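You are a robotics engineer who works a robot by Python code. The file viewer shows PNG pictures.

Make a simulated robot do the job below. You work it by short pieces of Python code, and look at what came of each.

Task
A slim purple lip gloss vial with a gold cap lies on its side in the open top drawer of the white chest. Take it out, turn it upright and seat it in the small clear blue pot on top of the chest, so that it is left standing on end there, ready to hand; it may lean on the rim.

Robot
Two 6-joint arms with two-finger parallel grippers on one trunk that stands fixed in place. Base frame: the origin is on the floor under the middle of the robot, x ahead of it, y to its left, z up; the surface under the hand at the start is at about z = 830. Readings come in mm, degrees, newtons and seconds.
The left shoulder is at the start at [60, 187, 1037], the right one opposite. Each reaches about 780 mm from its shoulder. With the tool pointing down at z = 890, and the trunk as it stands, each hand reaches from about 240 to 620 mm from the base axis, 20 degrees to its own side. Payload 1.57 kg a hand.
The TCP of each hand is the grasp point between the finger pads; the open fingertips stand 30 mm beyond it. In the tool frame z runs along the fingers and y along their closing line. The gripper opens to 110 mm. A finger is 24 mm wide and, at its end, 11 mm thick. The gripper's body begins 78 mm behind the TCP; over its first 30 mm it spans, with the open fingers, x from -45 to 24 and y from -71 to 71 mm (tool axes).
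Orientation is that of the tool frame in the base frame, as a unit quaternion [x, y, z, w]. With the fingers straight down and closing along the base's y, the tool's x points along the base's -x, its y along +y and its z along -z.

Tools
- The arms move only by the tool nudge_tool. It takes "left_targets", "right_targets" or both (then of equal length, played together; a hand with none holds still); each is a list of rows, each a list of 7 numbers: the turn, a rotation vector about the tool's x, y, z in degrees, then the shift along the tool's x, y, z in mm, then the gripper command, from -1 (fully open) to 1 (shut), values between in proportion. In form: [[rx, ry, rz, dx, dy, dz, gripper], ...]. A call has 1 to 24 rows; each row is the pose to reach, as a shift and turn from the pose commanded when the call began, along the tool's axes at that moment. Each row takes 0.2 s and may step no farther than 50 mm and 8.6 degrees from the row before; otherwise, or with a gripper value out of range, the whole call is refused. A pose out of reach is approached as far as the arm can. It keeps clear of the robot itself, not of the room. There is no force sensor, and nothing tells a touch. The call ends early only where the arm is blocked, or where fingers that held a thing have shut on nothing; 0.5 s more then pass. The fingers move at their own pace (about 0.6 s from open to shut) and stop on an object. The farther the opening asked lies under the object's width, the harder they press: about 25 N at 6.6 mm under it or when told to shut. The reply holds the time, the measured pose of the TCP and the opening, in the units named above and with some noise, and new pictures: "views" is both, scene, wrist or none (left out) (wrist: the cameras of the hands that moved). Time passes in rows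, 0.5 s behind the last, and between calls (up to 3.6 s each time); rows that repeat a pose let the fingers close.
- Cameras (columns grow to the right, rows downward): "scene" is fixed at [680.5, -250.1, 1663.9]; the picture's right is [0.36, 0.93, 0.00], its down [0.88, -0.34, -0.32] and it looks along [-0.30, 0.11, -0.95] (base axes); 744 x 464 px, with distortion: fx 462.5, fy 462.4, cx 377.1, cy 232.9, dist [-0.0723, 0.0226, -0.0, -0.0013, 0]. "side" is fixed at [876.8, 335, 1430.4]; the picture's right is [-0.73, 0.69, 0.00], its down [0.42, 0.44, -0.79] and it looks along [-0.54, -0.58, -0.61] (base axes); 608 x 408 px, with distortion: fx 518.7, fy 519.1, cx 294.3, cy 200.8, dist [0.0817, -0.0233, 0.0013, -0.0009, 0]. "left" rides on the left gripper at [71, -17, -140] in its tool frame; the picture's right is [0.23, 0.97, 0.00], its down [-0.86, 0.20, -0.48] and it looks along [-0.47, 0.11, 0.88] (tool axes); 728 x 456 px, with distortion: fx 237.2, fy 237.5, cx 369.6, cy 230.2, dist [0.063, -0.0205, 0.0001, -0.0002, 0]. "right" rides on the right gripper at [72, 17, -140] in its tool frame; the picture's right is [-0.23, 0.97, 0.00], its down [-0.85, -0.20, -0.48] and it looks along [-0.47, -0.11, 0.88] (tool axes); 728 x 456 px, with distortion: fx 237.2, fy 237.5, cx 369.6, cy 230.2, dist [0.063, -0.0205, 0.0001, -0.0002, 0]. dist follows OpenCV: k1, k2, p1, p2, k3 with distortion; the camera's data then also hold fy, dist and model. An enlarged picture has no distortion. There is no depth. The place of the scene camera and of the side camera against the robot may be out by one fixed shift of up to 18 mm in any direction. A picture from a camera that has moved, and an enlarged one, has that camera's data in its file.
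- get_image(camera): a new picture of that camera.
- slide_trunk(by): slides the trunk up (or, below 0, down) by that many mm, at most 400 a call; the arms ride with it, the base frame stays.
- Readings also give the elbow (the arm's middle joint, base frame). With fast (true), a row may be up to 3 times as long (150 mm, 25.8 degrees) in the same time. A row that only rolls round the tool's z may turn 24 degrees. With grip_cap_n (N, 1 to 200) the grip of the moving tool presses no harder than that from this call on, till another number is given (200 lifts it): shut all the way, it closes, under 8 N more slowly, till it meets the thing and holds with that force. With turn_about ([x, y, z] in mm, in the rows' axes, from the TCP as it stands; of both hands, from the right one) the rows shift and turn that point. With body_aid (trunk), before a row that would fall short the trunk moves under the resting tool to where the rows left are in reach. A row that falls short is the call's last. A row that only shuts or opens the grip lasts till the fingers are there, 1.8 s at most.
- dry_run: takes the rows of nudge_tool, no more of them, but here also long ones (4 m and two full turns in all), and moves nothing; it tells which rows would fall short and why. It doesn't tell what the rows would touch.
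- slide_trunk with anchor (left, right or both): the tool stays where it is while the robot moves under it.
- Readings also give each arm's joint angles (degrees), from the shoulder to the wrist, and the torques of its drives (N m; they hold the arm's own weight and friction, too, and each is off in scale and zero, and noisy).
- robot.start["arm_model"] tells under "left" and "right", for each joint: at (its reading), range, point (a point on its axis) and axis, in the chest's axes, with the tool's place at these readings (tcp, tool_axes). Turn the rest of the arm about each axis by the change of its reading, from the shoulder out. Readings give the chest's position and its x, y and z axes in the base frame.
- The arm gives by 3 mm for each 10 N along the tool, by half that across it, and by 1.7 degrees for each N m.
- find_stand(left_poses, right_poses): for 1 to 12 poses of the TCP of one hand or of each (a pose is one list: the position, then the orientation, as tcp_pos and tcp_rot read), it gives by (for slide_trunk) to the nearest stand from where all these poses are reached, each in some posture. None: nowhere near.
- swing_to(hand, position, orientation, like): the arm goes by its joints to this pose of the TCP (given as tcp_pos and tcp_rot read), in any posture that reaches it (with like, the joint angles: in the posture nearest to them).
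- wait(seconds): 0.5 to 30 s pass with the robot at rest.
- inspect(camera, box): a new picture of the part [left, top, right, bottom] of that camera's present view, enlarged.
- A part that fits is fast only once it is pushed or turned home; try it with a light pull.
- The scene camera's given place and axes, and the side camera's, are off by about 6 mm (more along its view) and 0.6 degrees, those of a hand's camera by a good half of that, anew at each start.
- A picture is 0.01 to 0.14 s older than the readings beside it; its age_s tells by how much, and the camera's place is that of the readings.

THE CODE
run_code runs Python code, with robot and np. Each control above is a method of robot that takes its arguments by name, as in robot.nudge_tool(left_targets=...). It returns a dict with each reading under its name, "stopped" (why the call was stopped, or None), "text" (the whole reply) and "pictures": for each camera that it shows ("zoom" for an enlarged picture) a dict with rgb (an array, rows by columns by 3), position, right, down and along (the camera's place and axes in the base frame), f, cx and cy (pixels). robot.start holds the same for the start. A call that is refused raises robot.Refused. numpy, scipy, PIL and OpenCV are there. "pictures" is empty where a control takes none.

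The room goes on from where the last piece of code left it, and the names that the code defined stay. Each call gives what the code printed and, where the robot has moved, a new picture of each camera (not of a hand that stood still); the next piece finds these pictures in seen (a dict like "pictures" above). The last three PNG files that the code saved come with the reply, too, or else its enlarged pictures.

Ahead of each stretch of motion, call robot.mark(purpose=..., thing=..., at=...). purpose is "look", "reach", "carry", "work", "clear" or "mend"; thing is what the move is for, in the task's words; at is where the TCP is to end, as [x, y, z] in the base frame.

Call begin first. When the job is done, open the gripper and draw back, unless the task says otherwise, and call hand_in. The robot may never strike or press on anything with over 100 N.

Request:
begin()

```text
The code runs in /workdir/runs/start0.
time: 0.0
left_tcp_pos: [400.8, 67.0, 1074.9]
left_tcp_rot: [0.0, 1.0, 0.0, 0.001]
left_opening: 109.9
left_joint angles: [-19.4, 15.3, 0.0, 78.6, 0.0, 86.0, 19.3]
left_joint torques: [-0.08, -8.22, -0.28, -4.84, 0.06, -0.08, 0.05]
left_elbow: [163.5, 153.3, 1302.4]
right_tcp_pos: [372.8, -285.6, 1140.9]
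right_tcp_rot: [0.0, 1.0, -0.001, -0.002]
right_opening: 110.3
right_joint angles: [17.4, 10.3, 0.0, 70.3, 0.0, 99.4, -17.3]
right_joint torques: [0.35, -4.96, 0.55, -4.8, 0.05, -0.12, -0.02]
right_elbow: [144.1, -215.2, 1313.0]
trunk travel left (down, up): [-565.0, 425.0]
chest position: [0.2, -0.3, 1035.9]
chest axes: [[1.0, -0.0002, -0.0009], [0.0002, 1.0, 0.0005], [0.0009, -0.0005, 1.0]]
at 0 s; pictures: scene, right, left, side
```

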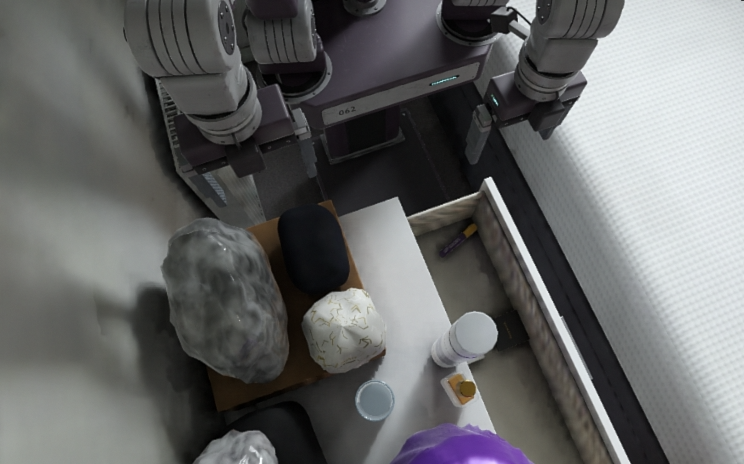

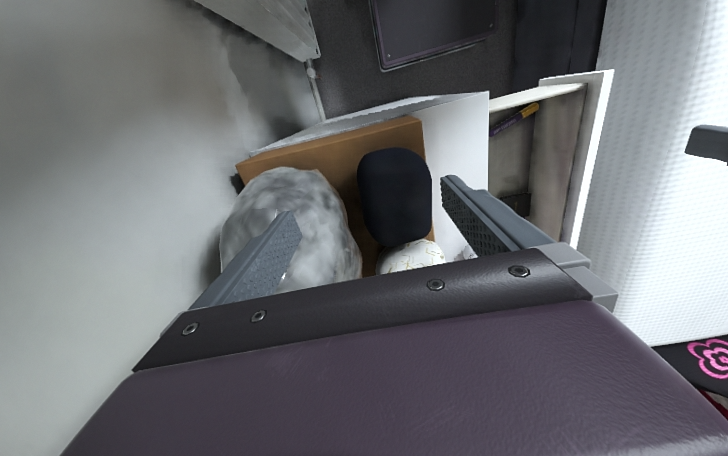

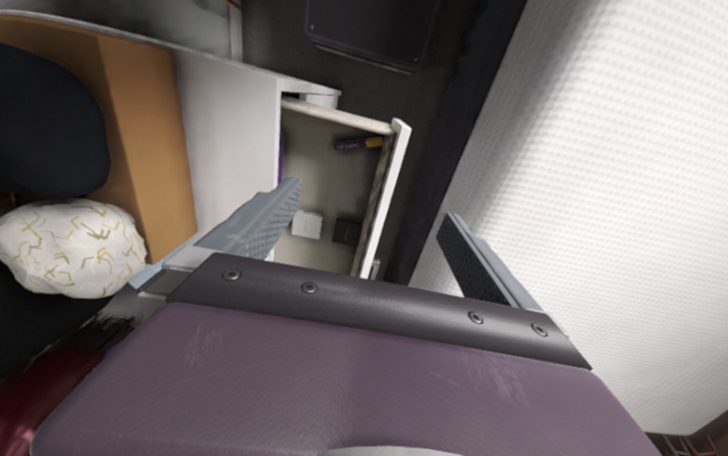

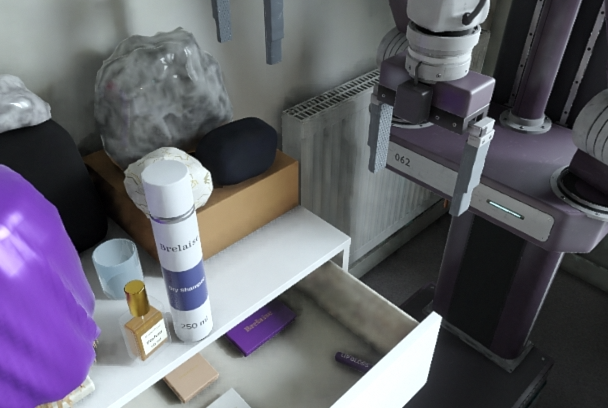

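```python
from PIL import Image
import json
print(robot.start.keys())
print(robot.start['arm_model'])
for k,v in robot.start['pictures'].items():
    print(k,{a:b for a,b in v.items() if a!='rgb'})
Z={}
def zoom(cam,box,name):
    r=robot.inspect(camera=cam,box=box)
    p=r['pictures']['zoom']; Z[name]=p
    Image.fromarray(p['rgb']).save(name+'.png')
    print(name,p['rgb'].shape,{a:b for a,b in p.items() if a!='rgb'})
    return p
zoom('scene',[410,180,530,280],'s_vial')
zoom('left',[310,105,420,185],'l_vial')
zoom('side',[310,310,430,400],'d_vial')
```

```text
dict_keys(['stopped', 'text', 'time', 'left_tcp_pos', 'left_tcp_rot', 'left_opening', 'left_joint angles', 'left_joint torques', 'left_elbow', 'right_tcp_pos', 'right_tcp_rot', 'right_opening', 'right_joint angles', 'right_joint torques', 'right_elbow', 'trunk travel left (down, up)', 'chest position', 'chest axes', 'pictures', 'arm_model'])
{'left': {'at': [-19.37, 15.35, 0.0, 78.62, 0.02, 86.02, 19.33], 'range': [[-129.0, 129.0], [-18.0, 155.0], [0.0, 0.0], [2.0, 147.0], [-164.0, 164.0], [-55.0, 115.0], [-172.0, 172.0]], 'point': [[59.2, 187.9, -99.7], [59.1, 187.9, 0.3], [80.4, 180.5, 83.0], [160.6, 152.3, 267.1], [238.4, 125.0, 294.9], [399.2, 68.4, 283.2], [399.3, 68.4, 213.2]], 'axis': [[-0.0009, 0.0005, 1.0], [0.3316, 0.9434, -0.0002], [0.0, 0.0, 0.0], [0.3316, 0.9434, -0.0002], [-0.9412, 0.3308, 0.0681], [0.3316, 0.9434, -0.0006], [-0.0011, 0.001, 1.0]], 'slides': [False, False, False, False, False, False, False], 'tcp': [399.5, 68.2, 40.2], 'tool_axes': [[-1.0, 0.0006, -0.0011], [0.0006, 1.0, -0.001], [0.0011, -0.001, -1.0]]}, 'right': {'at': [17.36, 10.32, 0.0, 70.31, 0.0, 99.37, -17.35], 'range': [[-129.0, 129.0], [-18.0, 155.0], [0.0, 0.0], [2.0, 147.0], [-164.0, 164.0], [-55.0, 115.0], [-172.0, 172.0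]], 'point': [[59.2, -186.9, -99.5], [59.1, -186.8, 0.5], [73.6, -191.3, 84.8], [139.0, -211.7, 275.7], [209.5, -233.7, 321.8], [370.4, -284.0, 349.8], [370.5, -284.1, 279.8]], 'axis': [[0.0009, -0.0005, -1.0], [0.2984, 0.9544, -0.0003], [0.0, 0.0, 0.0], [0.2984, 0.9544, -0.0003], [0.9416, -0.2943, 0.1638], [0.2984, 0.9544, -0.0003], [0.0009, -0.0006, -1.0]], 'slides': [False, False, False, False, False, False, False], 'tcp': [370.6, -284.2, 106.8], 'tool_axes': [[-1.0, 0.0002, -0.0009], [0.0002, 1.0, -0.0006], [0.0009, -0.0006, -1.0]]}}
scene {'position': array([ 680.5, -250.1, 1663.9]), 'right': array([0.3564, 0.9343, 0.    ]), 'down': array([ 0.8849, -0.3376, -0.3208]), 'along': array([-0.2997,  0.1143, -0.9471]), 'f': 462.5, 'cx': 377.1, 'cy': 232.9, 'fy': 462.4, 'dist': array([-0.0723,  0.0226, -0.    , -0.0013,  0.    ]), 'model': 'radial', 'age_s': 0.098}
right {'position': array([ 301. , -269.7, 1283. ]), 'right': array([ 0.2268,  0.974 , -0.0016]), 'down': array([ 0.8564, -0.1986,  0.4765]), 'along': array([ 0.4639, -0.1095, -0.8792]), 'f': 237.2, 'cx': 369.6, 'cy': 230.2, 'fy': 237.5, 'dist': array([ 0.063 , -0.0205,  0.0001, -0.0002,  0.    ]), 'model': 'radial', 'age_s': 0.039}
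left {'position': array([ 331.3,   49.2, 1215.9]), 'right': array([-0.2257,  0.9742,  0.0011]), 'down': array([0.8556, 0.1977, 0.4783]), 'along': array([ 0.4658,  0.1088, -0.8782]), 'f': 237.2, 'cx': 369.6, 'cy': 230.2, 'fy': 237.5, 'dist': array([ 0.063 , -0.0205,  0.0001, -0.0002,  0.    ]), 'model': 'radial', 'age_s': 0.022}
side {'position': array([ 876.8,  335. , 1430.4]), 'right': array([-0.7279,  0.6856,  0.    ]), 'down': array([ 0.4164,  0.4421, -0.7944]), 'along': array([-0.5447, -0.5783, -0.6074]), 'f': 518.7, 'cx': 294.3, 'cy': 200.8, 'fy': 519.1, 'dist': array([ 0.0817, -0.0233,  0.0013, -0.0009,  0.    ]), 'model': 'radial', 'age_s': 0.083}
s_vial (462, 744, 3) {'position': array([ 680.5, -250.1, 1663.9]), 'right': array([0.3564, 0.9343, 0.    ]), 'down': array([ 0.8849, -0.3376, -0.3208]), 'along': array([-0.2997,  0.1143, -0.9471]), 'f': 2114.7, 'cx': -56.4, 'cy': 244.3, 'age_s': 0.098}
l_vial (453, 728, 3) {'position': array([ 331.3,   49.2, 1215.9]), 'right': array([-0.2257,  0.9742,  0.0011]), 'down': array([0.8556, 0.1977, 0.4783]), 'along': array([ 0.4658,  0.1088, -0.8782]), 'f': 1372.7, 'cx': 390.2, 'cy': 712.9, 'age_s': 0.022}
d_vial (410, 608, 3) {'position': array([ 876.8,  335. , 1430.4]), 'right': array([-0.7279,  0.6856,  0.    ]), 'down': array([ 0.4164,  0.4421, -0.7944]), 'along': array([-0.5447, -0.5783, -0.6074]), 'f': 2402.1, 'cx': -43.7, 'cy': -500.7, 'age_s': 0.083}
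at 0 s; pictures: s_vial.png, l_vial.png, d_vial.png
```

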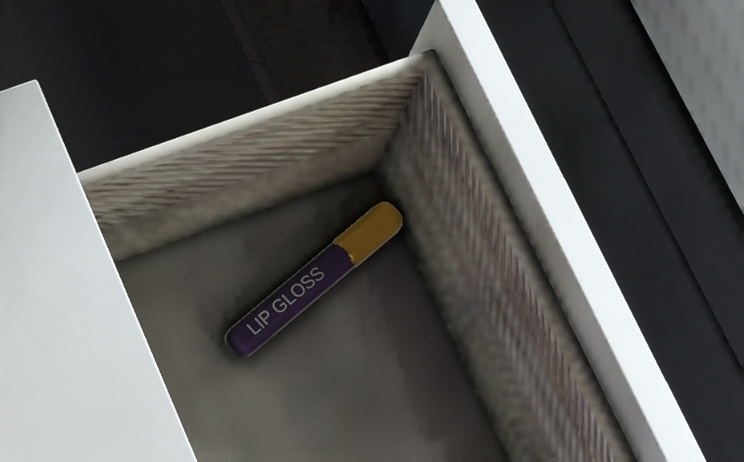

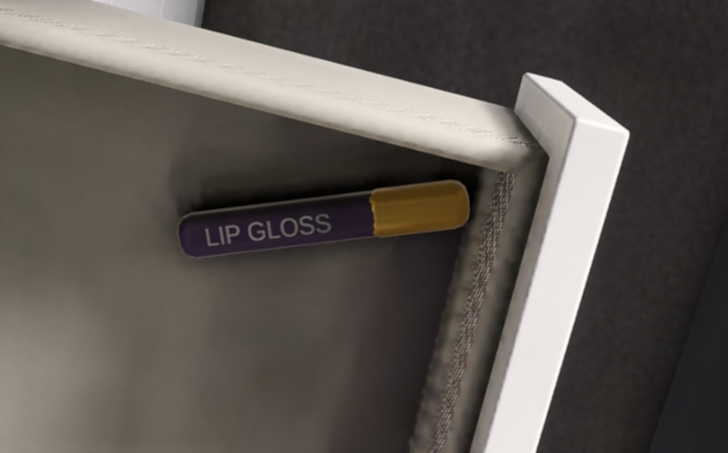

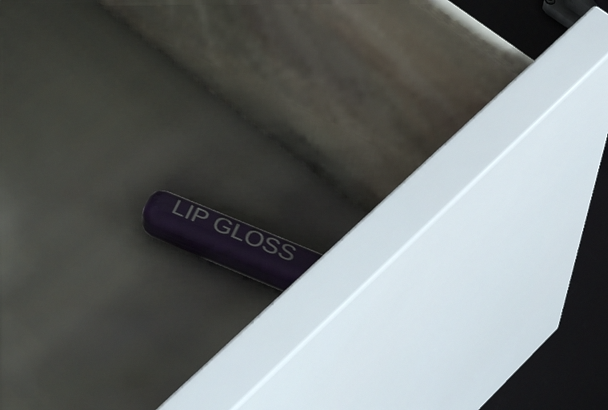

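```python
zoom('right',[470,60,620,160],'r_vial')
zoom('scene',[330,360,430,440],'s_pot')
zoom('side',[70,225,170,315],'d_pot')
```

```text
r_vial (453, 728, 3) {'position': array([ 301. , -269.7, 1283. ]), 'right': array([ 0.2268,  0.974 , -0.0016]), 'down': array([ 0.8564, -0.1986,  0.4765]), 'along': array([ 0.4639, -0.1095, -0.8792]), 'f': 1102.5, 'cx': -419.8, 'cy': 765.4, 'age_s': 0.039}
s_pot (462, 744, 3) {'position': array([ 680.5, -250.1, 1663.9]), 'right': array([0.3564, 0.9343, 0.    ]), 'down': array([ 0.8849, -0.3376, -0.3208]), 'along': array([-0.2997,  0.1143, -0.9471]), 'f': 2588.7, 'cx': 354.5, 'cy': -715.7, 'age_s': 0.098}
d_pot (410, 608, 3) {'position': array([ 876.8,  335. , 1430.4]), 'right': array([-0.7279,  0.6856,  0.    ]), 'down': array([ 0.4164,  0.4421, -0.7944]), 'along': array([-0.5447, -0.5783, -0.6074]), 'f': 2380.2, 'cx': 1093.2, 'cy': -108.9, 'age_s': 0.083}
at 0 s; pictures: r_vial.png, s_pot.png, d_pot.png
```

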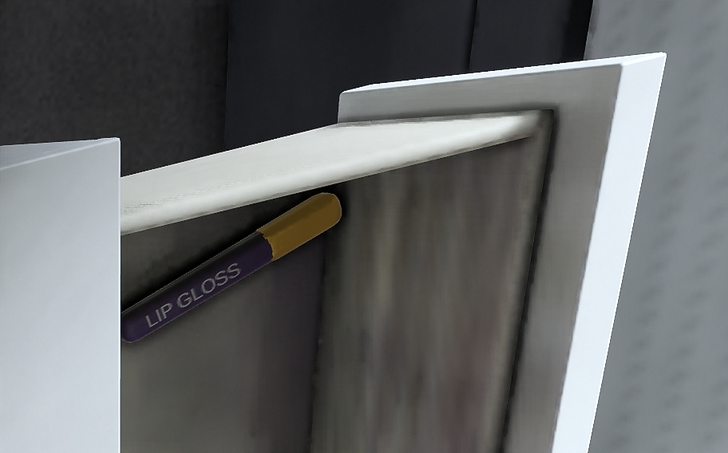

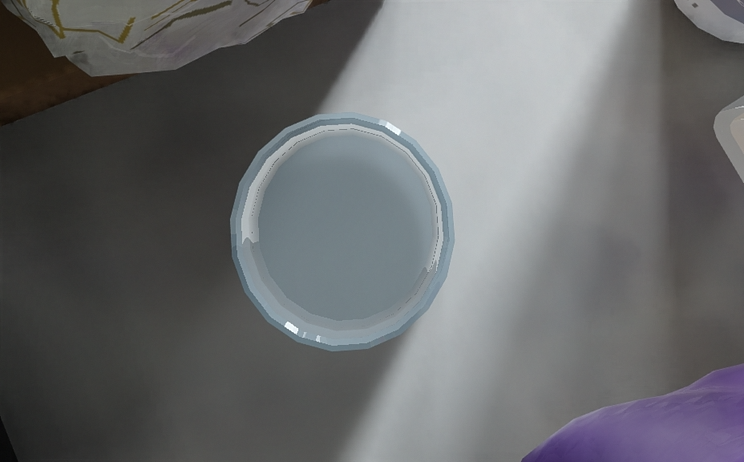

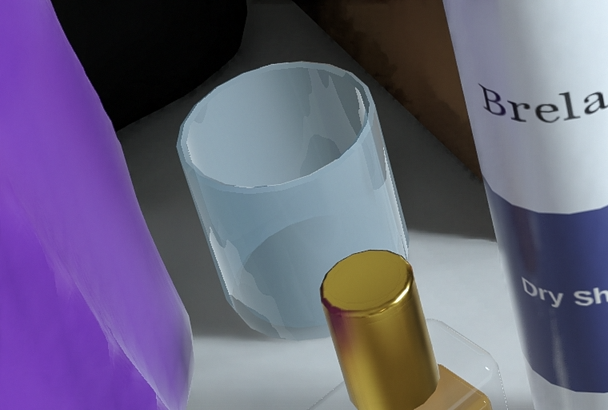

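```python
zoom('scene',[300,160,640,464],'s_w')
zoom('side',[40,130,460,408],'d_w')
zoom('left',[220,60,480,280],'l_w')
```

```text
s_w (462, 744, 3) {'position': array([ 680.5, -250.1, 1663.9]), 'right': array([0.3564, 0.9343, 0.    ]), 'down': array([ 0.8849, -0.3376, -0.3208]), 'along': array([-0.2997,  0.1143, -0.9471]), 'f': 678.2, 'cx': 228.8, 'cy': 109.5, 'age_s': 0.098}
d_w (410, 608, 3) {'position': array([ 876.8,  335. , 1430.4]), 'right': array([-0.7279,  0.6856,  0.    ]), 'down': array([ 0.4164,  0.4421, -0.7944]), 'along': array([-0.5447, -0.5783, -0.6074]), 'f': 762.3, 'cx': 366.4, 'cy': 106.6, 'age_s': 0.083}
l_w (453, 728, 3) {'position': array([ 331.3,   49.2, 1215.9]), 'right': array([-0.2257,  0.9742,  0.0011]), 'down': array([0.8556, 0.1977, 0.4783]), 'along': array([ 0.4658,  0.1088, -0.8782]), 'f': 499.5, 'cx': 403.3, 'cy': 348.9, 'age_s': 0.022}
at 0 s; pictures: s_w.png, d_w.png, l_w.png
```

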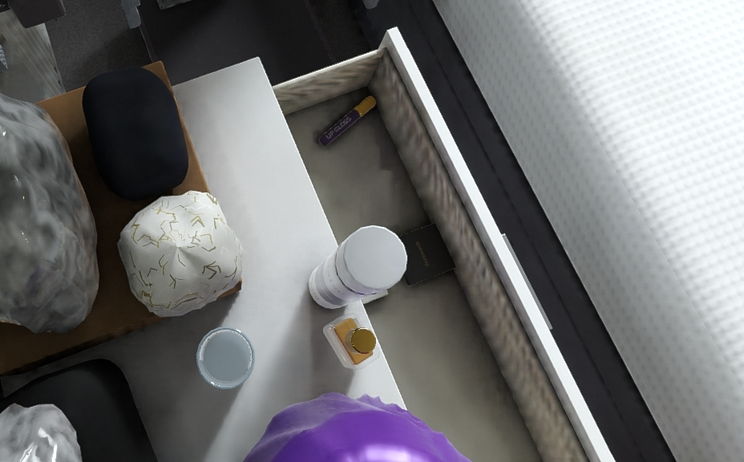

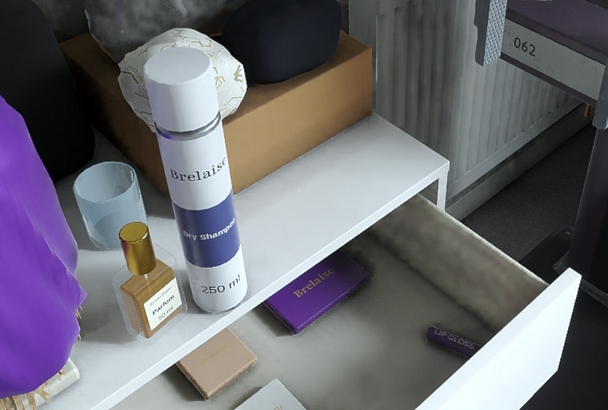

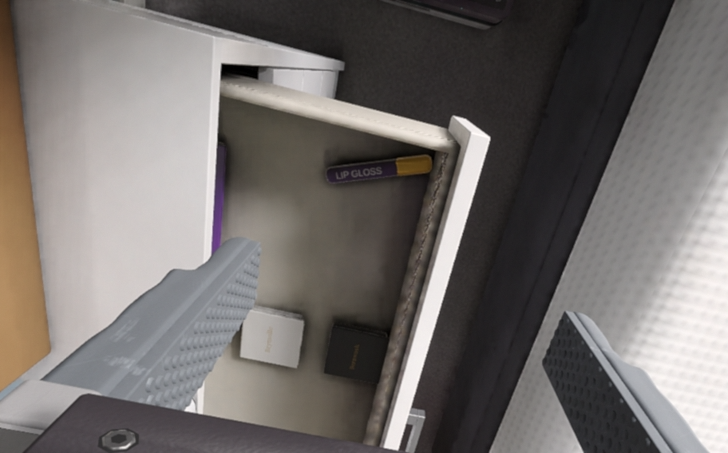

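```python
import cv2
def ray(p,u,v):
    if isinstance(p,str): p=Z[p]
    if 'dist' in p and p['dist'] is not None:
        K=np.array([[p['f'],0,p['cx']],[0,p.get('fy',p['f']),p['cy']],[0,0,1]])
        x,y=cv2.undistortPoints(np.array([[[u,v]]],float),K,np.array(p['dist'],float))[0,0]
    else: x,y=(u-p['cx'])/p['f'],(v-p['cy'])/p['f']
    d=p['along']+x*p['right']+y*p['down']
    return np.array(p['position'],float),d/np.linalg.norm(d)
def tri(*obs):
    A=np.zeros((3,3));b=np.zeros(3);rs=[ray(*o) for o in obs]
    for o,d in rs:
        M=np.eye(3)-np.outer(d,d);A+=M;b+=M@o
    X=np.linalg.solve(A,b)
    return X.round(1),[np.round((np.eye(3)-np.outer(d,d))@(X-o),1).tolist() for o,d in rs]
def onz(p,u,v,z):
    o,d=ray(p,u,v);return (o+d*(z-o[2])/d[2]).round(1)
def proj(p,X):
    if isinstance(p,str): p=Z[p]
    d=np.array(X,float)-p['position'];c=np.array([d@p['right'],d@p['down'],d@p['along']])
    x,y=c[0]/c[2],c[1]/c[2]
    if 'dist' in p:
        k1,k2,p1,p2,k3=p['dist'];r2=x*x+y*y;s=1+k1*r2+k2*r2*r2
        x,y=x*s+2*p1*x*y+p2*(r2+2*x*x),y*s+p1*(r2+2*y*y)+2*p2*x*y
    return np.array([p['cx']+p['f']*x,p['cy']+p.get('fy',p['f'])*y])
print('cap end',tri(('s_vial',398,211),('l_vial',468,203),('r_vial',339,202)))
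print('bottom',tri(('s_vial',229,347),('l_vial',179,236),('r_vial',122,331),('d_vial',145,210)))
print('bound',tri(('s_vial',344,254),('l_vial',373,213),('r_vial',267,246)))
print('LR cap end',tri(('l_vial',468,203),('r_vial',339,202)))
print('LR bottom',tri(('l_vial',179,236),('r_vial',122,331)))
print('front outer',tri(('d_vial',597,7),('l_vial',629,132),('r_vial',666,52),('s_w',397,27)))
print('front inner',tri(('l_vial',576,118),('r_vial',622,64),('s_w',387,30)))
print('chest corner',tri(('s_vial',37,80),('r_vial',119,138),('d_w',449,161),('l_w',214,37)))
print('chest corner LR',tri(('r_vial',119,138),('l_w',214,37)))
print('liner corner',tri(('s_vial',428,58),('r_vial',540,120),('l_vial',527,150)))
print('pot rim',tri(('s_pot',342,231),('d_pot',275,126)))
print('can top',tri(('s_w',374,257),('d_w',178,64)))
print('perf top',tri(('s_w',363,340),('d_w',134,232)))
```

```text
cap end (array([410.8, 105.2, 629.3]), [[-8.6, 2.4, 3.0], [4.2, 5.6, 1.0], [4.4, -8.0, -4.0]])
bottom (array([446.1, -14.1, 661.6]), [[-16.4, 1.8, 4.0], [6.6, -4.9, 1.8], [6.7, -4.6, -0.4], [3.1, 7.6, -5.3]])
bound (array([423.1,  68.4, 631.9]), [[-8.5, 2.6, 2.8], [4.6, 5.6, 0.8], [3.9, -8.1, -3.6]])
LR cap end (array([402.1,  96.8, 661.2]), [[-0.2, 0.0, -0.0], [0.2, -0.0, 0.0]])
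LR bottom (array([439.4,  -9.1, 661.1]), [[0.1, -0.0, 0.0], [-0.1, 0.0, -0.0]])
front outer (array([363.7, 111.1, 817.4]), [[-1.7, 13.4, -3.8], [8.7, -9.6, -1.2], [10.6, -1.9, -0.4], [-17.6, -1.9, 5.4]])
front inner (array([360.9, 114.6, 783.9]), [[3.9, 3.6, 0.8], [4.3, -6.9, -5.0], [-8.2, 3.2, 4.2]])
chest corner (array([343. , -83.1, 825.7]), [[-14.7, 0.6, 5.7], [7.4, -3.5, -0.9], [1.2, 7.5, -6.4], [6.1, -4.6, 1.6]])
chest corner LR (array([336.4, -78.5, 824. ]), [[0.6, -0.0, 0.0], [-0.6, 0.0, -0.0]])
liner corner (array([376.9, 108.1, 755. ]), [[-9.5, 2.4, 4.0], [3.7, -7.6, -5.1], [5.8, 5.2, 1.1]])
pot rim (array([ 689.5, -257.5,  905.3]), [[-6.8, 2.4, -0.2], [6.8, -2.4, 0.2]])
can top (array([ 657.7, -114.8, 1103.5]), [[-5.7, 2.3, 0.7], [5.7, -2.3, -0.7]])
perf top (array([ 721.3, -124.4,  958.6]), [[-7.0, 2.5, -0.0], [7.0, -2.5, 0.0]])
at 0 s; pictures: none, as the robot has not moved
```

```python
zoom('right',[340,90,540,290],'r_box')
zoom('scene',[270,180,430,300],'s_box')
zoom('side',[200,110,380,280],'d_box')
```

```text
r_box (453, 728, 3) {'position': array([ 301. , -269.7, 1283. ]), 'right': array([ 0.2268,  0.974 , -0.0016]), 'down': array([ 0.8564, -0.1986,  0.4765]), 'along': array([ 0.4639, -0.1095, -0.8792]), 'f': 546.4, 'cx': 206.7, 'cy': 316.4, 'age_s': 0.039}
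s_box (462, 744, 3) {'position': array([ 680.5, -250.1, 1663.9]), 'right': array([0.3564, 0.9343, 0.    ]), 'down': array([ 0.8849, -0.3376, -0.3208]), 'along': array([-0.2997,  0.1143, -0.9471]), 'f': 1772.2, 'cx': 476.2, 'cy': 203.4, 'age_s': 0.098}
d_box (410, 608, 3) {'position': array([ 876.8,  335. , 1430.4]), 'right': array([-0.7279,  0.6856,  0.    ]), 'down': array([ 0.4164,  0.4421, -0.7944]), 'along': array([-0.5447, -0.5783, -0.6074]), 'f': 1253.2, 'cx': 314.1, 'cy': 218.7, 'age_s': 0.083}
at 0 s; pictures: r_box.png, s_box.png, d_box.png
```

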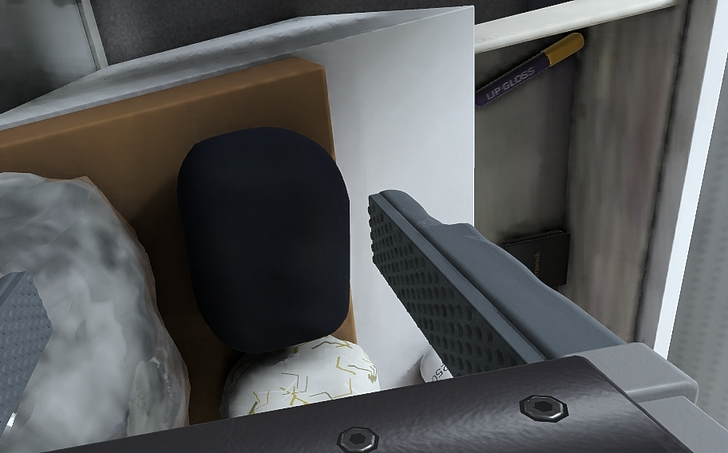

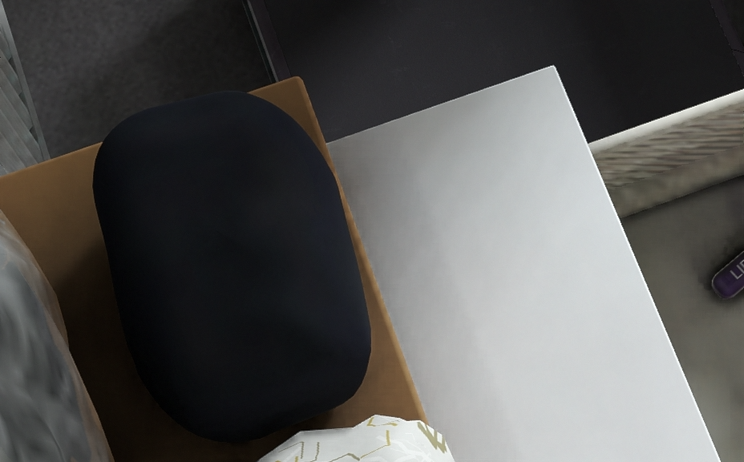

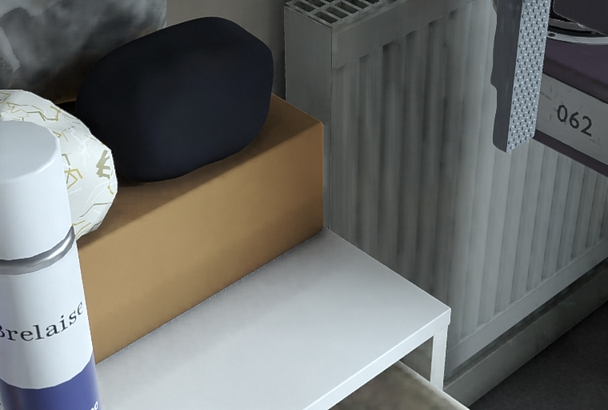

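```python
zoom('scene',[450,0,630,175],'s_lg')
zoom('side',[340,0,530,230],'d_lg')
zoom('scene',[130,0,340,220],'s_rg')
```

```text
s_lg (462, 744, 3) {'position': array([ 680.5, -250.1, 1663.9]), 'right': array([0.3564, 0.9343, 0.    ]), 'down': array([ 0.8849, -0.3376, -0.3208]), 'along': array([-0.2997,  0.1143, -0.9471]), 'f': 1162.8, 'cx': -50.4, 'cy': 607.8, 'age_s': 0.098}
d_lg (410, 608, 3) {'position': array([ 876.8,  335. , 1430.4]), 'right': array([-0.7279,  0.6856,  0.    ]), 'down': array([ 0.4164,  0.4421, -0.7944]), 'along': array([-0.5447, -0.5783, -0.6074]), 'f': 933.0, 'cx': 54.8, 'cy': 357.1, 'age_s': 0.083}
s_rg (462, 744, 3) {'position': array([ 680.5, -250.1, 1663.9]), 'right': array([0.3564, 0.9343, 0.    ]), 'down': array([ 0.8849, -0.3376, -0.3208]), 'along': array([-0.2997,  0.1143, -0.9471]), 'f': 937.1, 'cx': 667.9, 'cy': 487.8, 'age_s': 0.098}
at 0 s; pictures: s_lg.png, d_lg.png, s_rg.png
```

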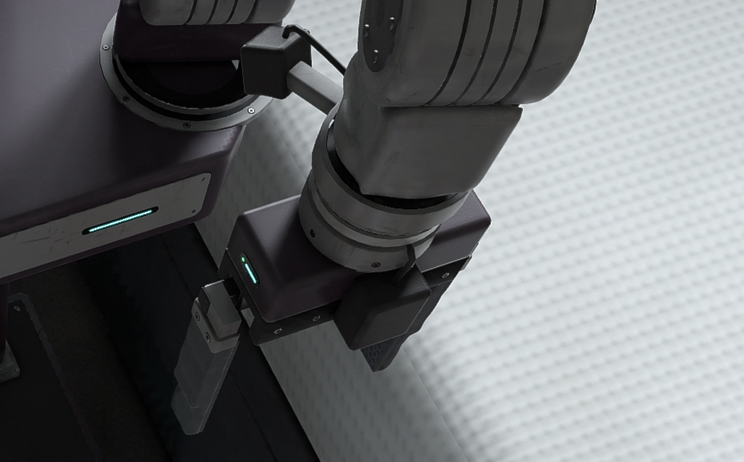

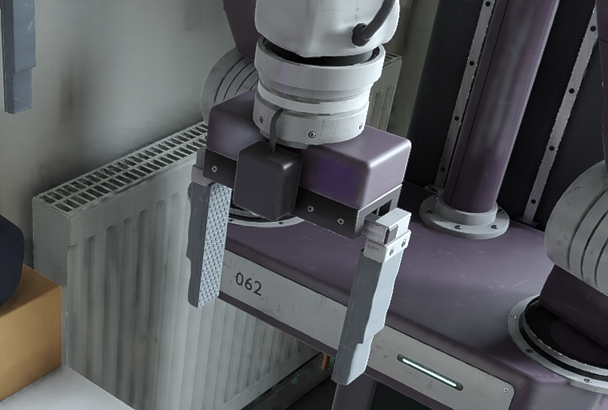

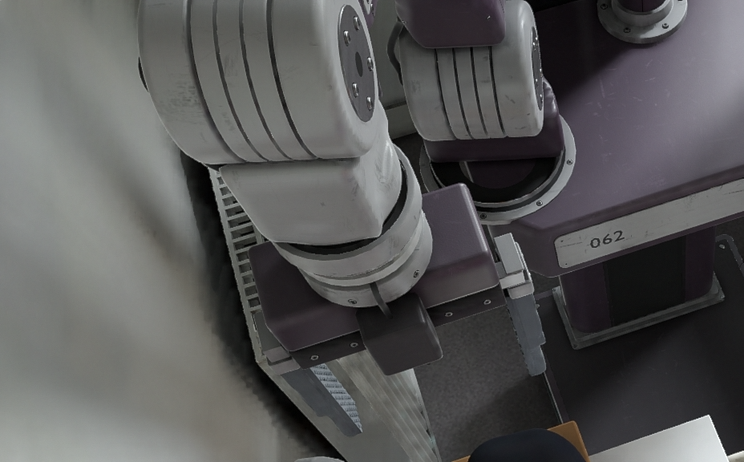

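```python
zoom('scene',[280,270,520,464],'s_b')
zoom('side',[60,120,260,370],'d_b')
zoom('left',[0,20,300,340],'l_b')
```

```text
s_b (462, 744, 3) {'position': array([ 680.5, -250.1, 1663.9]), 'right': array([0.3564, 0.9343, 0.    ]), 'down': array([ 0.8849, -0.3376, -0.3208]), 'along': array([-0.2997,  0.1143, -0.9471]), 'f': 1069.5, 'cx': 316.7, 'cy': -86.0, 'age_s': 0.098}
d_b (410, 608, 3) {'position': array([ 876.8,  335. , 1430.4]), 'right': array([-0.7279,  0.6856,  0.    ]), 'down': array([ 0.4164,  0.4421, -0.7944]), 'along': array([-0.5447, -0.5783, -0.6074]), 'f': 856.6, 'cx': 507.7, 'cy': 133.0, 'age_s': 0.083}
l_b (453, 728, 3) {'position': array([ 331.3,   49.2, 1215.9]), 'right': array([-0.2257,  0.9742,  0.0011]), 'down': array([0.8556, 0.1977, 0.4783]), 'along': array([ 0.4658,  0.1088, -0.8782]), 'f': 334.7, 'cx': 585.4, 'cy': 301.2, 'age_s': 0.022}
at 0 s; pictures: s_b.png, d_b.png, l_b.png
```

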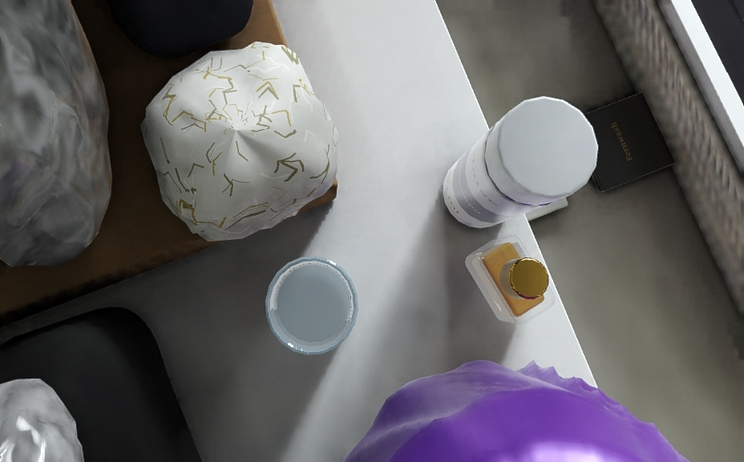

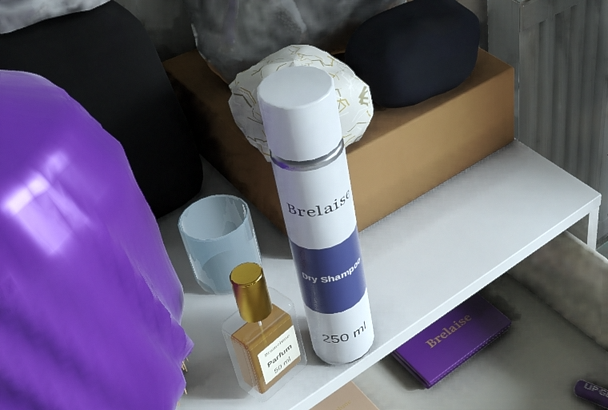

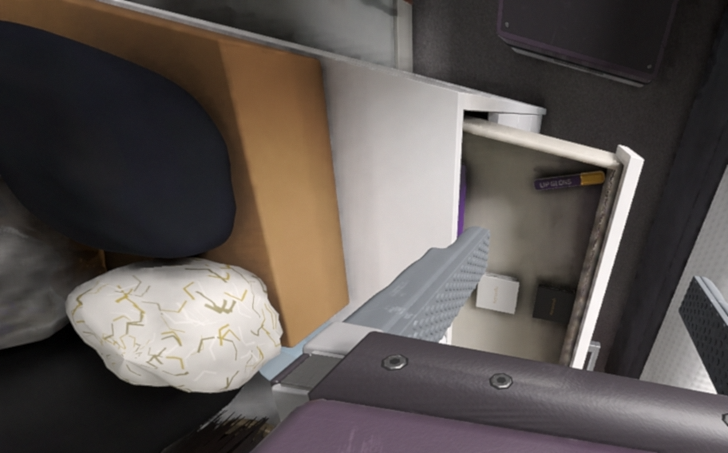

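```python
def sheet(names,out,cols=2):
    ims=[Image.fromarray(Z[n]['rgb']) for n in names]
    w=max(i.width for i in ims);h=max(i.height for i in ims)
    S=Image.new('RGB',(w*cols,h*((len(ims)+cols-1)//cols)))
    for k,i in enumerate(ims): S.paste(i,((k%cols)*w,(k//cols)*h))
    S.save(out)
zoom('side',[350,130,490,230],'d_lf')
zoom('side',[195,0,305,80],'d_rf')
zoom('scene',[440,110,530,200],'s_lf')
```

```text
d_lf (410, 608, 3) {'position': array([ 876.8,  335. , 1430.4]), 'right': array([-0.7279,  0.6856,  0.    ]), 'down': array([ 0.4164,  0.4421, -0.7944]), 'along': array([-0.5447, -0.5783, -0.6074]), 'f': 2129.3, 'cx': -208.0, 'cy': 289.9, 'age_s': 0.083}
d_rf (410, 608, 3) {'position': array([ 876.8,  335. , 1430.4]), 'right': array([-0.7279,  0.6856,  0.    ]), 'down': array([ 0.4164,  0.4421, -0.7944]), 'along': array([-0.5447, -0.5783, -0.6074]), 'f': 2698.3, 'cx': 532.5, 'cy': 1033.3, 'age_s': 0.083}
s_lf (462, 744, 3) {'position': array([ 680.5, -250.1, 1663.9]), 'right': array([0.3564, 0.9343, 0.    ]), 'down': array([ 0.8849, -0.3376, -0.3208]), 'along': array([-0.2997,  0.1143, -0.9471]), 'f': 2331.1, 'cx': -177.9, 'cy': 628.0, 'age_s': 0.098}
at 0 s; pictures: d_lf.png, d_rf.png, s_lf.png
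```

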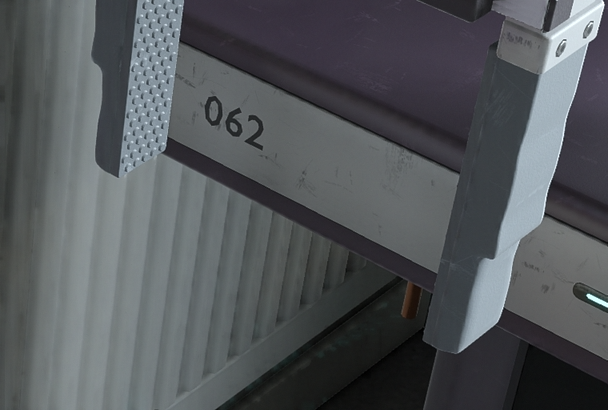

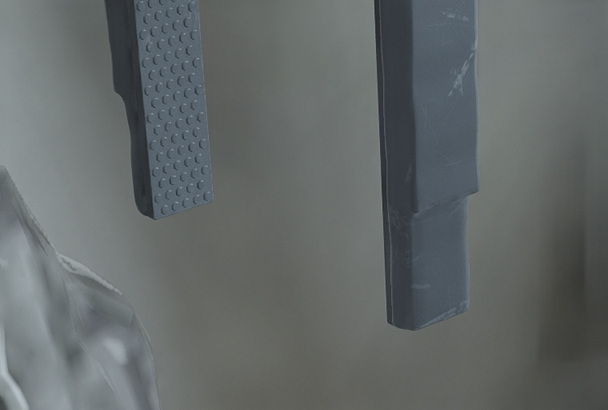

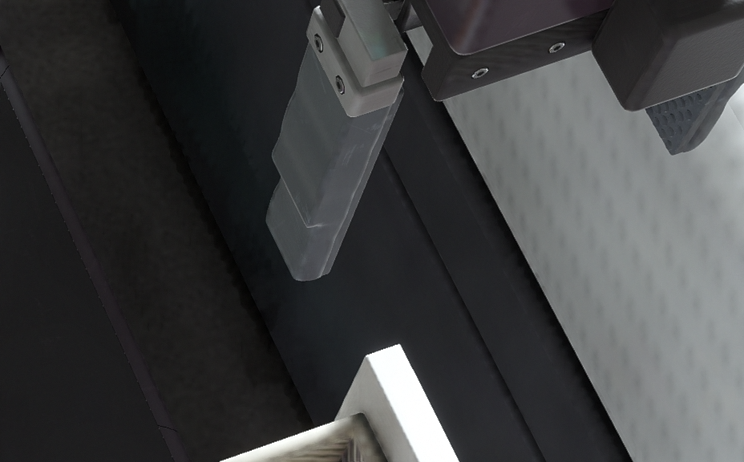

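```python
from scipy.optimize import least_squares
from scipy.spatial.transform import Rotation as Rot
np.set_printoptions(suppress=True,precision=2,linewidth=150)
camof=lambda n:n[0]
obs={
'cap':[('s_vial',398,211),('l_vial',468,203),('r_vial',339,202)],
'bot':[('s_vial',229,347),('l_vial',179,236),('r_vial',123,330),('d_vial',147,210)],
'bound':[('s_vial',344,254),('l_vial',373,213),('r_vial',264,247)],
'fo':[('d_vial',597,7),('l_vial',629,132),('r_vial',666,52),('s_lf',400,344)],
'fi':[('l_vial',576,118),('r_vial',622,64),('s_lf',366,355)],
'cc':[('s_vial',37,80),('r_vial',119,138),('d_box',451,309),('l_w',214,37)],
'boxtop':[('s_box',300,76),('r_box',325,67),('d_box',324,122),('l_b',231,41)],
'boxbot':[('d_box',324,230),('l_b',320,59)],
'pot':[('s_pot',342,231),('d_pot',275,126)],
'can':[('s_b',548,147),('d_b',295,86)],
'perf':[('s_b',529,277),('d_pot',367,281)],
}
obs['fo']=obs['fo'][1:]; obs['fi'].append(('d_vial',597,7))
known=[([412.8,12,1044.9],('d_lf',119,178)),([388.8,12,1044.9],('d_lf',165,151)),([412.8,122,1044.9],('d_lf',424,341)),
([384.8,-340.7,1110.9],('d_rf',155,219)),([360.8,-340.7,1110.9],('d_rf',213,200)),([384.8,-230.5,1110.9],('d_rf',388,322)),
([412.8,12,1044.9],('s_lf',330,273)),([412.8,122,1044.9],('s_lf',671,154))]
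def corr(p,c):
    R=Rot.from_rotvec(np.radians(c[3:])).as_matrix();q=dict(p)
    q['position']=p['position']+c[:3]
    for k in('right','down','along'): q[k]=R@p[k]
    return q
keys=list(obs);cams='sdlr'
x0=np.concatenate([np.zeros(24+3)]+[tri(*obs[k])[0] for k in keys])
def res(x,show=False):
    C={c:x[6*i:6*i+6] for i,c in enumerate(cams)};sh=x[24:27];r=[sh/10]
    for c in cams:
        if c in 'sd': r+= [(C[c][:3]-sh)/6,C[c][3:]/0.45]
        else: r+=[C[c][:3]/2.2,C[c][3:]/0.25]
    def one(X,o,k):
        p=corr(Z[o[0]],C[camof(o[0])]);e=(proj(p,X)-o[1:])*np.linalg.norm(X-p['position'])/p['f']
        if show: print(k,o[0],e)
        return e/1.0
    for i,k in enumerate(keys):
        for o in obs[k]: r.append(one(x[27+3*i:30+3*i],o,k))
    for X,o in known: r.append(one(np.array(X),o,'known'))
    return np.concatenate(r)
s=least_squares(res,x0,loss='soft_l1',f_scale=2);res(s.x,True)
CC={c:s.x[6*i:6*i+6] for i,c in enumerate(cams)};print(CC)
P={k:s.x[27+3*i:30+3*i] for i,k in enumerate(keys)}
for k in P: print(k,P[k])
```

```text
cap s_vial [-0.51 -0.2 ]
cap l_vial [0.44 0.29]
cap r_vial [-0.06  0.13]
bot s_vial [ 0.77 -0.01]
bot l_vial [ 0.24 -0.13]
bot r_vial [-0.48 -0.01]
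bot d_vial [-0.15 -0.34]
bound s_vial [-0.63  0.64]
bound l_vial [-0.09  0.56]
bound r_vial [ 0.4  -0.68]
fo l_vial [-0.25 -0.48]
fo r_vial [-0.15  0.26]
fo s_lf [ 0.7 -0.4]
fi l_vial [-0.76 -0.26]
fi r_vial [0.13 0.1 ]
fi s_lf [ 0.25 -0.43]
fi d_vial [0.05 0.41]
cc s_vial [-1.03 -0.31]
cc r_vial [0.06 0.64]
cc d_box [ 0.05 -0.29]
cc l_w [ 0.86 -0.03]
boxtop s_box [0.25 0.45]
boxtop r_box [ 0.4  -0.71]
boxtop d_box [0.63 2.76]
boxtop l_b [-1.26  0.29]
boxbot d_box [-0.95 -0.88]
boxbot l_b [ 0.72 -0.24]
pot s_pot [0.   0.05]
pot d_pot [ 0.05 -0.01]
can s_b [ 0.   -0.07]
can d_b [-0.06  0.02]
perf s_b [-0.01 -0.25]
perf d_pot [-0.24  0.07]
known d_lf [0.56 0.29]
known d_lf [ 1.4 -0.5]
known d_lf [-0.72 -0.5 ]
known d_rf [-0.14  0.13]
known d_rf [0.76 0.01]
known d_rf [-1.14 -0.15]
known s_lf [ 0.78 -0.12]
known s_lf [-0.55  0.59]
{'s': array([-16.4 ,  11.43,  -8.82,  -0.06,   0.63,   0.3 ]), 'd': array([-14.01,   7.62,  -5.94,   0.02,  -0.29,   0.07]), 'l': array([-0.77, -1.33,  2.62, -0.02, -0.03, -0.01]), 'r': array([ 0.14,  1.75, -0.57,  0.06,  0.04, -0.15])}
cap [401.64  95.57 666.58]
bot [437.8   -9.93 667.87]
bound [413.65  60.68 666.75]
fo [354.76 120.95 810.43]
fi [354.82 105.08 812.16]
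cc [336.16 -78.55 829.  ]
boxtop [ 340.19 -204.82  925.88]
boxbot [ 338.55 -208.65  828.41]
pot [ 671.62 -249.13  896.52]
can [ 640.75 -105.85 1096.13]
perf [ 703.02 -115.69  950.89]
at 0 s; pictures: none, as the robot has not moved
```

```python
def cz(n): return corr(Z[n],CC[camof(n)])
def T(*o): return tri(*[(cz(a),b,c) for a,b,c in o])
def oz(n,u,v,z): return onz(cz(n),u,v,z)
def onplane(n,u,v,ax,val):
    o,d=ray(cz(n) if isinstance(n,str) else n,u,v);return (o+d*(val-o[ax])/d[ax]).round(1)
print('liner corner',T(('s_vial',428,58),('r_vial',540,120),('l_vial',527,150)))
# side wall top, outer edge where it meets the front panel (y=105)
print(onplane('s_vial',436,48,1,105),onplane('r_vial',555,109,1,105),onplane('l_vial',549,153,1,105),onplane('l_vial',516,109,1,105),onplane('d_vial',535,60,1,105))
for z in (770,780,790,800):
    print(z,'outer top edge',oz('s_vial',78,173,z),oz('s_vial',410,55,z),oz('d_vial',447,0,z),oz('d_vial',535,60,z),'inner',oz('l_vial',0,46,z),oz('l_vial',480,167,z),oz('r_vial',121,235,z),oz('r_vial',520,141,z))
print('floor edge',oz('s_vial',120,262,658),oz('s_vial',375,172,658),oz('s_vial',505,460,658))
print('vial width',np.linalg.norm(oz('l_vial',370,190,667)-oz('l_vial',375,237,667)),np.linalg.norm(oz('s_vial',333,241,667)-oz('s_vial',355,267,667)))
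print('pot',[oz('s_pot',u,v,896.5) for u,v in[(231,231),(454,231),(342,112),(342,351),(241,231),(444,231)]])
print('bundle top',T(('s_b',236,128),('l_b',100,335)), T(('s_b',236,128),('r_box',295,392)))
print('bundle ctr',T(('s_b',240,140),('l_b',175,325),('d_b',300,103)))
print('bundle rim',[oz('s_b',u,v,975) for u,v in[(210,240),(280,222),(335,185),(160,190),(145,120),(260,42)]])
print('box corner',oz('s_b',337,197,926))
print('black pouch',T(('s_box',232,265),('d_box',175,100),('r_box',265,238)))
print('cam housing',T(('s_lg',275,60),('s_lg',275,61)) if 0 else oz('s_lg',275,60,1230),[oz('s_lg',u,v,1225) for u,v in[(241,47),(245,92),(285,98),(310,45),(275,25)]])
print(proj(cz('s_lg'),[331.3,49.2,1215.9]))
zoom('scene',[130,180,560,464],'s_all')
zoom('side',[0,0,330,408],'d_all')
```

```text
liner corner (array([369.9,  99.2, 783.9]), [[-1.1, -0.4, 0.2], [-0.6, -0.5, -0.5], [1.7, 0.9, 0.3]])
[367.8 105.  783.7] [368.  105.  784.1] [367.7 105.  782.3] [366.3 105.  657.2] [389.4 105.  815.1]
770 outer top edge [362.3 -65.6 770. ] [362.2  97.8 770. ] [355.   50.4 770. ] [354.4  87.4 770. ] inner [376.9 -58.9 770. ] [377.3  87.2 770. ] [376.7 -53.3 770. ] [378.5 103.8 770. ]
780 outer top edge [365.7 -67.6 780. ] [365.6  94.  780. ] [362.8  54.9 780. ] [362.2  91.3 780. ] inner [375.9 -56.6 780. ] [376.3  86.3 780. ] [375.3 -57.5 780. ] [377.   96.5 780. ]
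790 outer top edge [369.1 -69.5 790. ] [369.   90.2 790. ] [370.6  59.3 790. ] [369.9  95.2 790. ] inner [374.8 -54.2 790. ] [375.2  85.4 790. ] [373.8 -61.6 790. ] [375.5  89.3 790. ]
800 outer top edge [372.5 -71.5 800. ] [372.4  86.4 800. ] [378.3  63.8 800. ] [377.7  99.1 800. ] inner [373.8 -51.8 800. ] [374.2  84.5 800. ] [372.3 -65.8 800. ] [374.  82. 800.]
floor edge [375.6 -41.8 658. ] [376.5  96.7 658. ] [534.4  93.6 658. ]
vial width 17.140595088852653 16.936646657470316
pot [array([ 660.9, -277.8,  896.5]), array([ 682.4, -220.3,  896.5]), array([ 642.4, -238.2,  896.5]), array([ 700.2, -259.9,  896.5]), array([ 661.8, -275.2,  896.5]), array([ 681.5, -222.9,  896.5])]
bundle top (array([ 554.1, -261.2, 1013.3]), [[-7.7, -6.2, 1.4], [7.7, 6.2, -1.4]]) (array([ 552.3, -258.3,  951.7]), [[0.1, -1.7, 0.0], [-0.1, 1.7, -0.0]])
bundle ctr (array([ 563.5, -257.7,  970.8]), [[0.3, -1.5, 0.0], [1.1, 3.9, -3.9], [-1.3, -2.3, 3.9]])
bundle rim [array([ 614.2, -292.9,  975. ]), array([ 619.3, -249.4,  975. ]), array([ 610.5, -210. ,  975. ]), array([ 575.3, -312.4,  975. ]), array([ 531. , -308.1,  975. ]), array([ 509.4, -223.3,  975. ])]
box corner [ 614.3 -209.5  926. ]
black pouch (array([ 426.4, -260.8,  959.9]), [[1.3, -1.1, -0.4], [-2.4, 1.7, 0.0], [1.1, -0.6, 0.4]])
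cam housing [ 325.8   47.  1230. ] [array([ 309.1,   38.8, 1225. ]), array([ 333.9,   29.2, 1225. ]), array([ 343.6,   44.9, 1225. ]), array([ 319.6,   69.6, 1225. ]), array([ 302.8,   59.6, 1225. ])]
[276.6   90.31]
s_all (462, 744, 3) {'position': array([ 680.5, -250.1, 1663.9]), 'right': array([0.36, 0.93, 0.  ]), 'down': array([ 0.88, -0.34, -0.32]), 'along': array([-0.3 ,  0.11, -0.95]), 'f': 729.3, 'cx': 424.4, 'cy': 85.0, 'age_s': 0.098}
d_all (410, 608, 3) {'position': array([ 876.8,  335. , 1430.4]), 'right': array([-0.73,  0.69,  0.  ]), 'down': array([ 0.42,  0.44, -0.79]), 'along': array([-0.54, -0.58, -0.61]), 'f': 527.3, 'cx': 312.5, 'cy': 201.9, 'age_s': 0.083}
at 0 s; pictures: s_all.png, d_all.png
```

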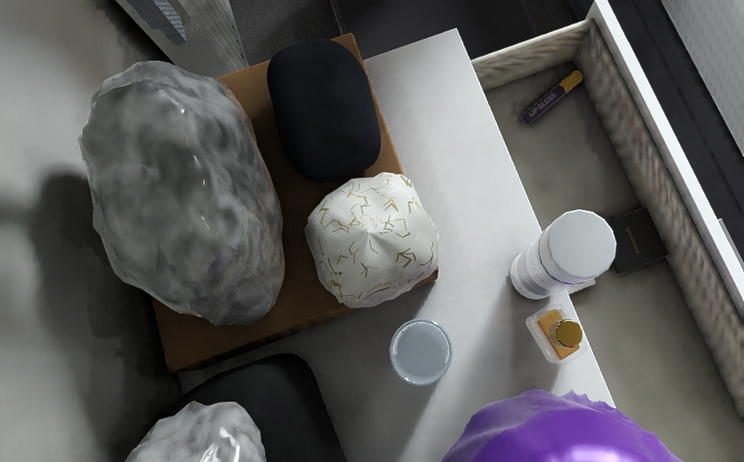

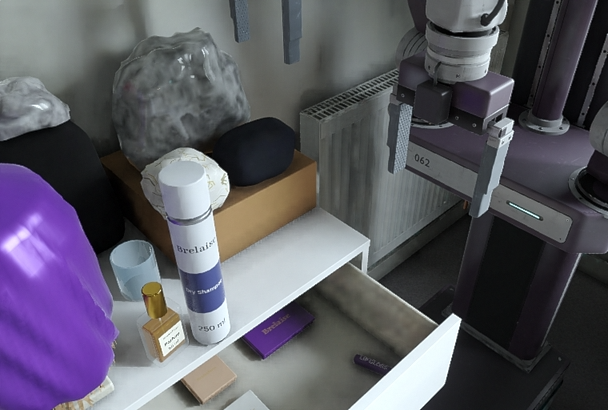

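```python
zoom('scene',[295,280,395,380],'s_bu')
zoom('left',[0,185,160,310],'l_bu')
zoom('right',[365,225,460,285],'r_bu')
print('rail corner',T(('s_lf',436,101),('d_lg',204,177)))
print(onplane('d_lg',360,238,2,1152.9),onplane('d_lg',204,177,2,1152.9),onplane('s_lf',436,101,2,1152.9))
print('purple',onplane('d_lg',365,205,0,424.8),onplane('d_lg',370,163,0,424.8),onplane('d_lg',206,148,0,424.8),onplane('d_lg',210,110,0,424.8))
print('small box',onplane('d_lg',233,203,0,445.8),onplane('d_lg',277,221,0,445.8),onplane('d_lg',283,168,0,445.8))
```

```text
s_bu (462, 744, 3) {'position': array([ 680.5, -250.1, 1663.9]), 'right': array([0.36, 0.93, 0.  ]), 'down': array([ 0.88, -0.34, -0.32]), 'along': array([-0.3 ,  0.11, -0.95]), 'f': 2107.6, 'cx': 519.3, 'cy': -214.9, 'age_s': 0.098}
l_bu (453, 728, 3) {'position': array([ 331.3,   49.2, 1215.9]), 'right': array([-0.23,  0.97,  0.  ]), 'down': array([0.86, 0.2 , 0.48]), 'along': array([ 0.47,  0.11, -0.88]), 'f': 892.0, 'cx': 1414.8, 'cy': 163.8, 'age_s': 0.022}
r_bu (453, 728, 3) {'position': array([ 301. , -269.7, 1283. ]), 'right': array([ 0.23,  0.97, -0.  ]), 'down': array([ 0.86, -0.2 ,  0.48]), 'along': array([ 0.46, -0.11, -0.88]), 'f': 1798.9, 'cx': 41.6, 'cy': 39.3, 'age_s': 0.039}
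rail corner (array([ 422.6,   12. , 1151.5]), [[0.1, -0.1, -0.1], [-0.1, 0.1, 0.1]])
[ 419.7  123.8 1152.9] [ 425.    13.7 1152.9] [ 423.1   11.5 1152.9]
purple [ 424.8  124.9 1176.4] [ 424.8  122.4 1200.7] [ 424.8   12.8 1172.4] [ 424.8   12.9 1197.2]
small box [ 445.8   52.6 1157.2] [ 445.8   84.4 1158. ] [ 445.8   82.8 1190.8]
at 0 s; pictures: s_bu.png, l_bu.png, r_bu.png
```

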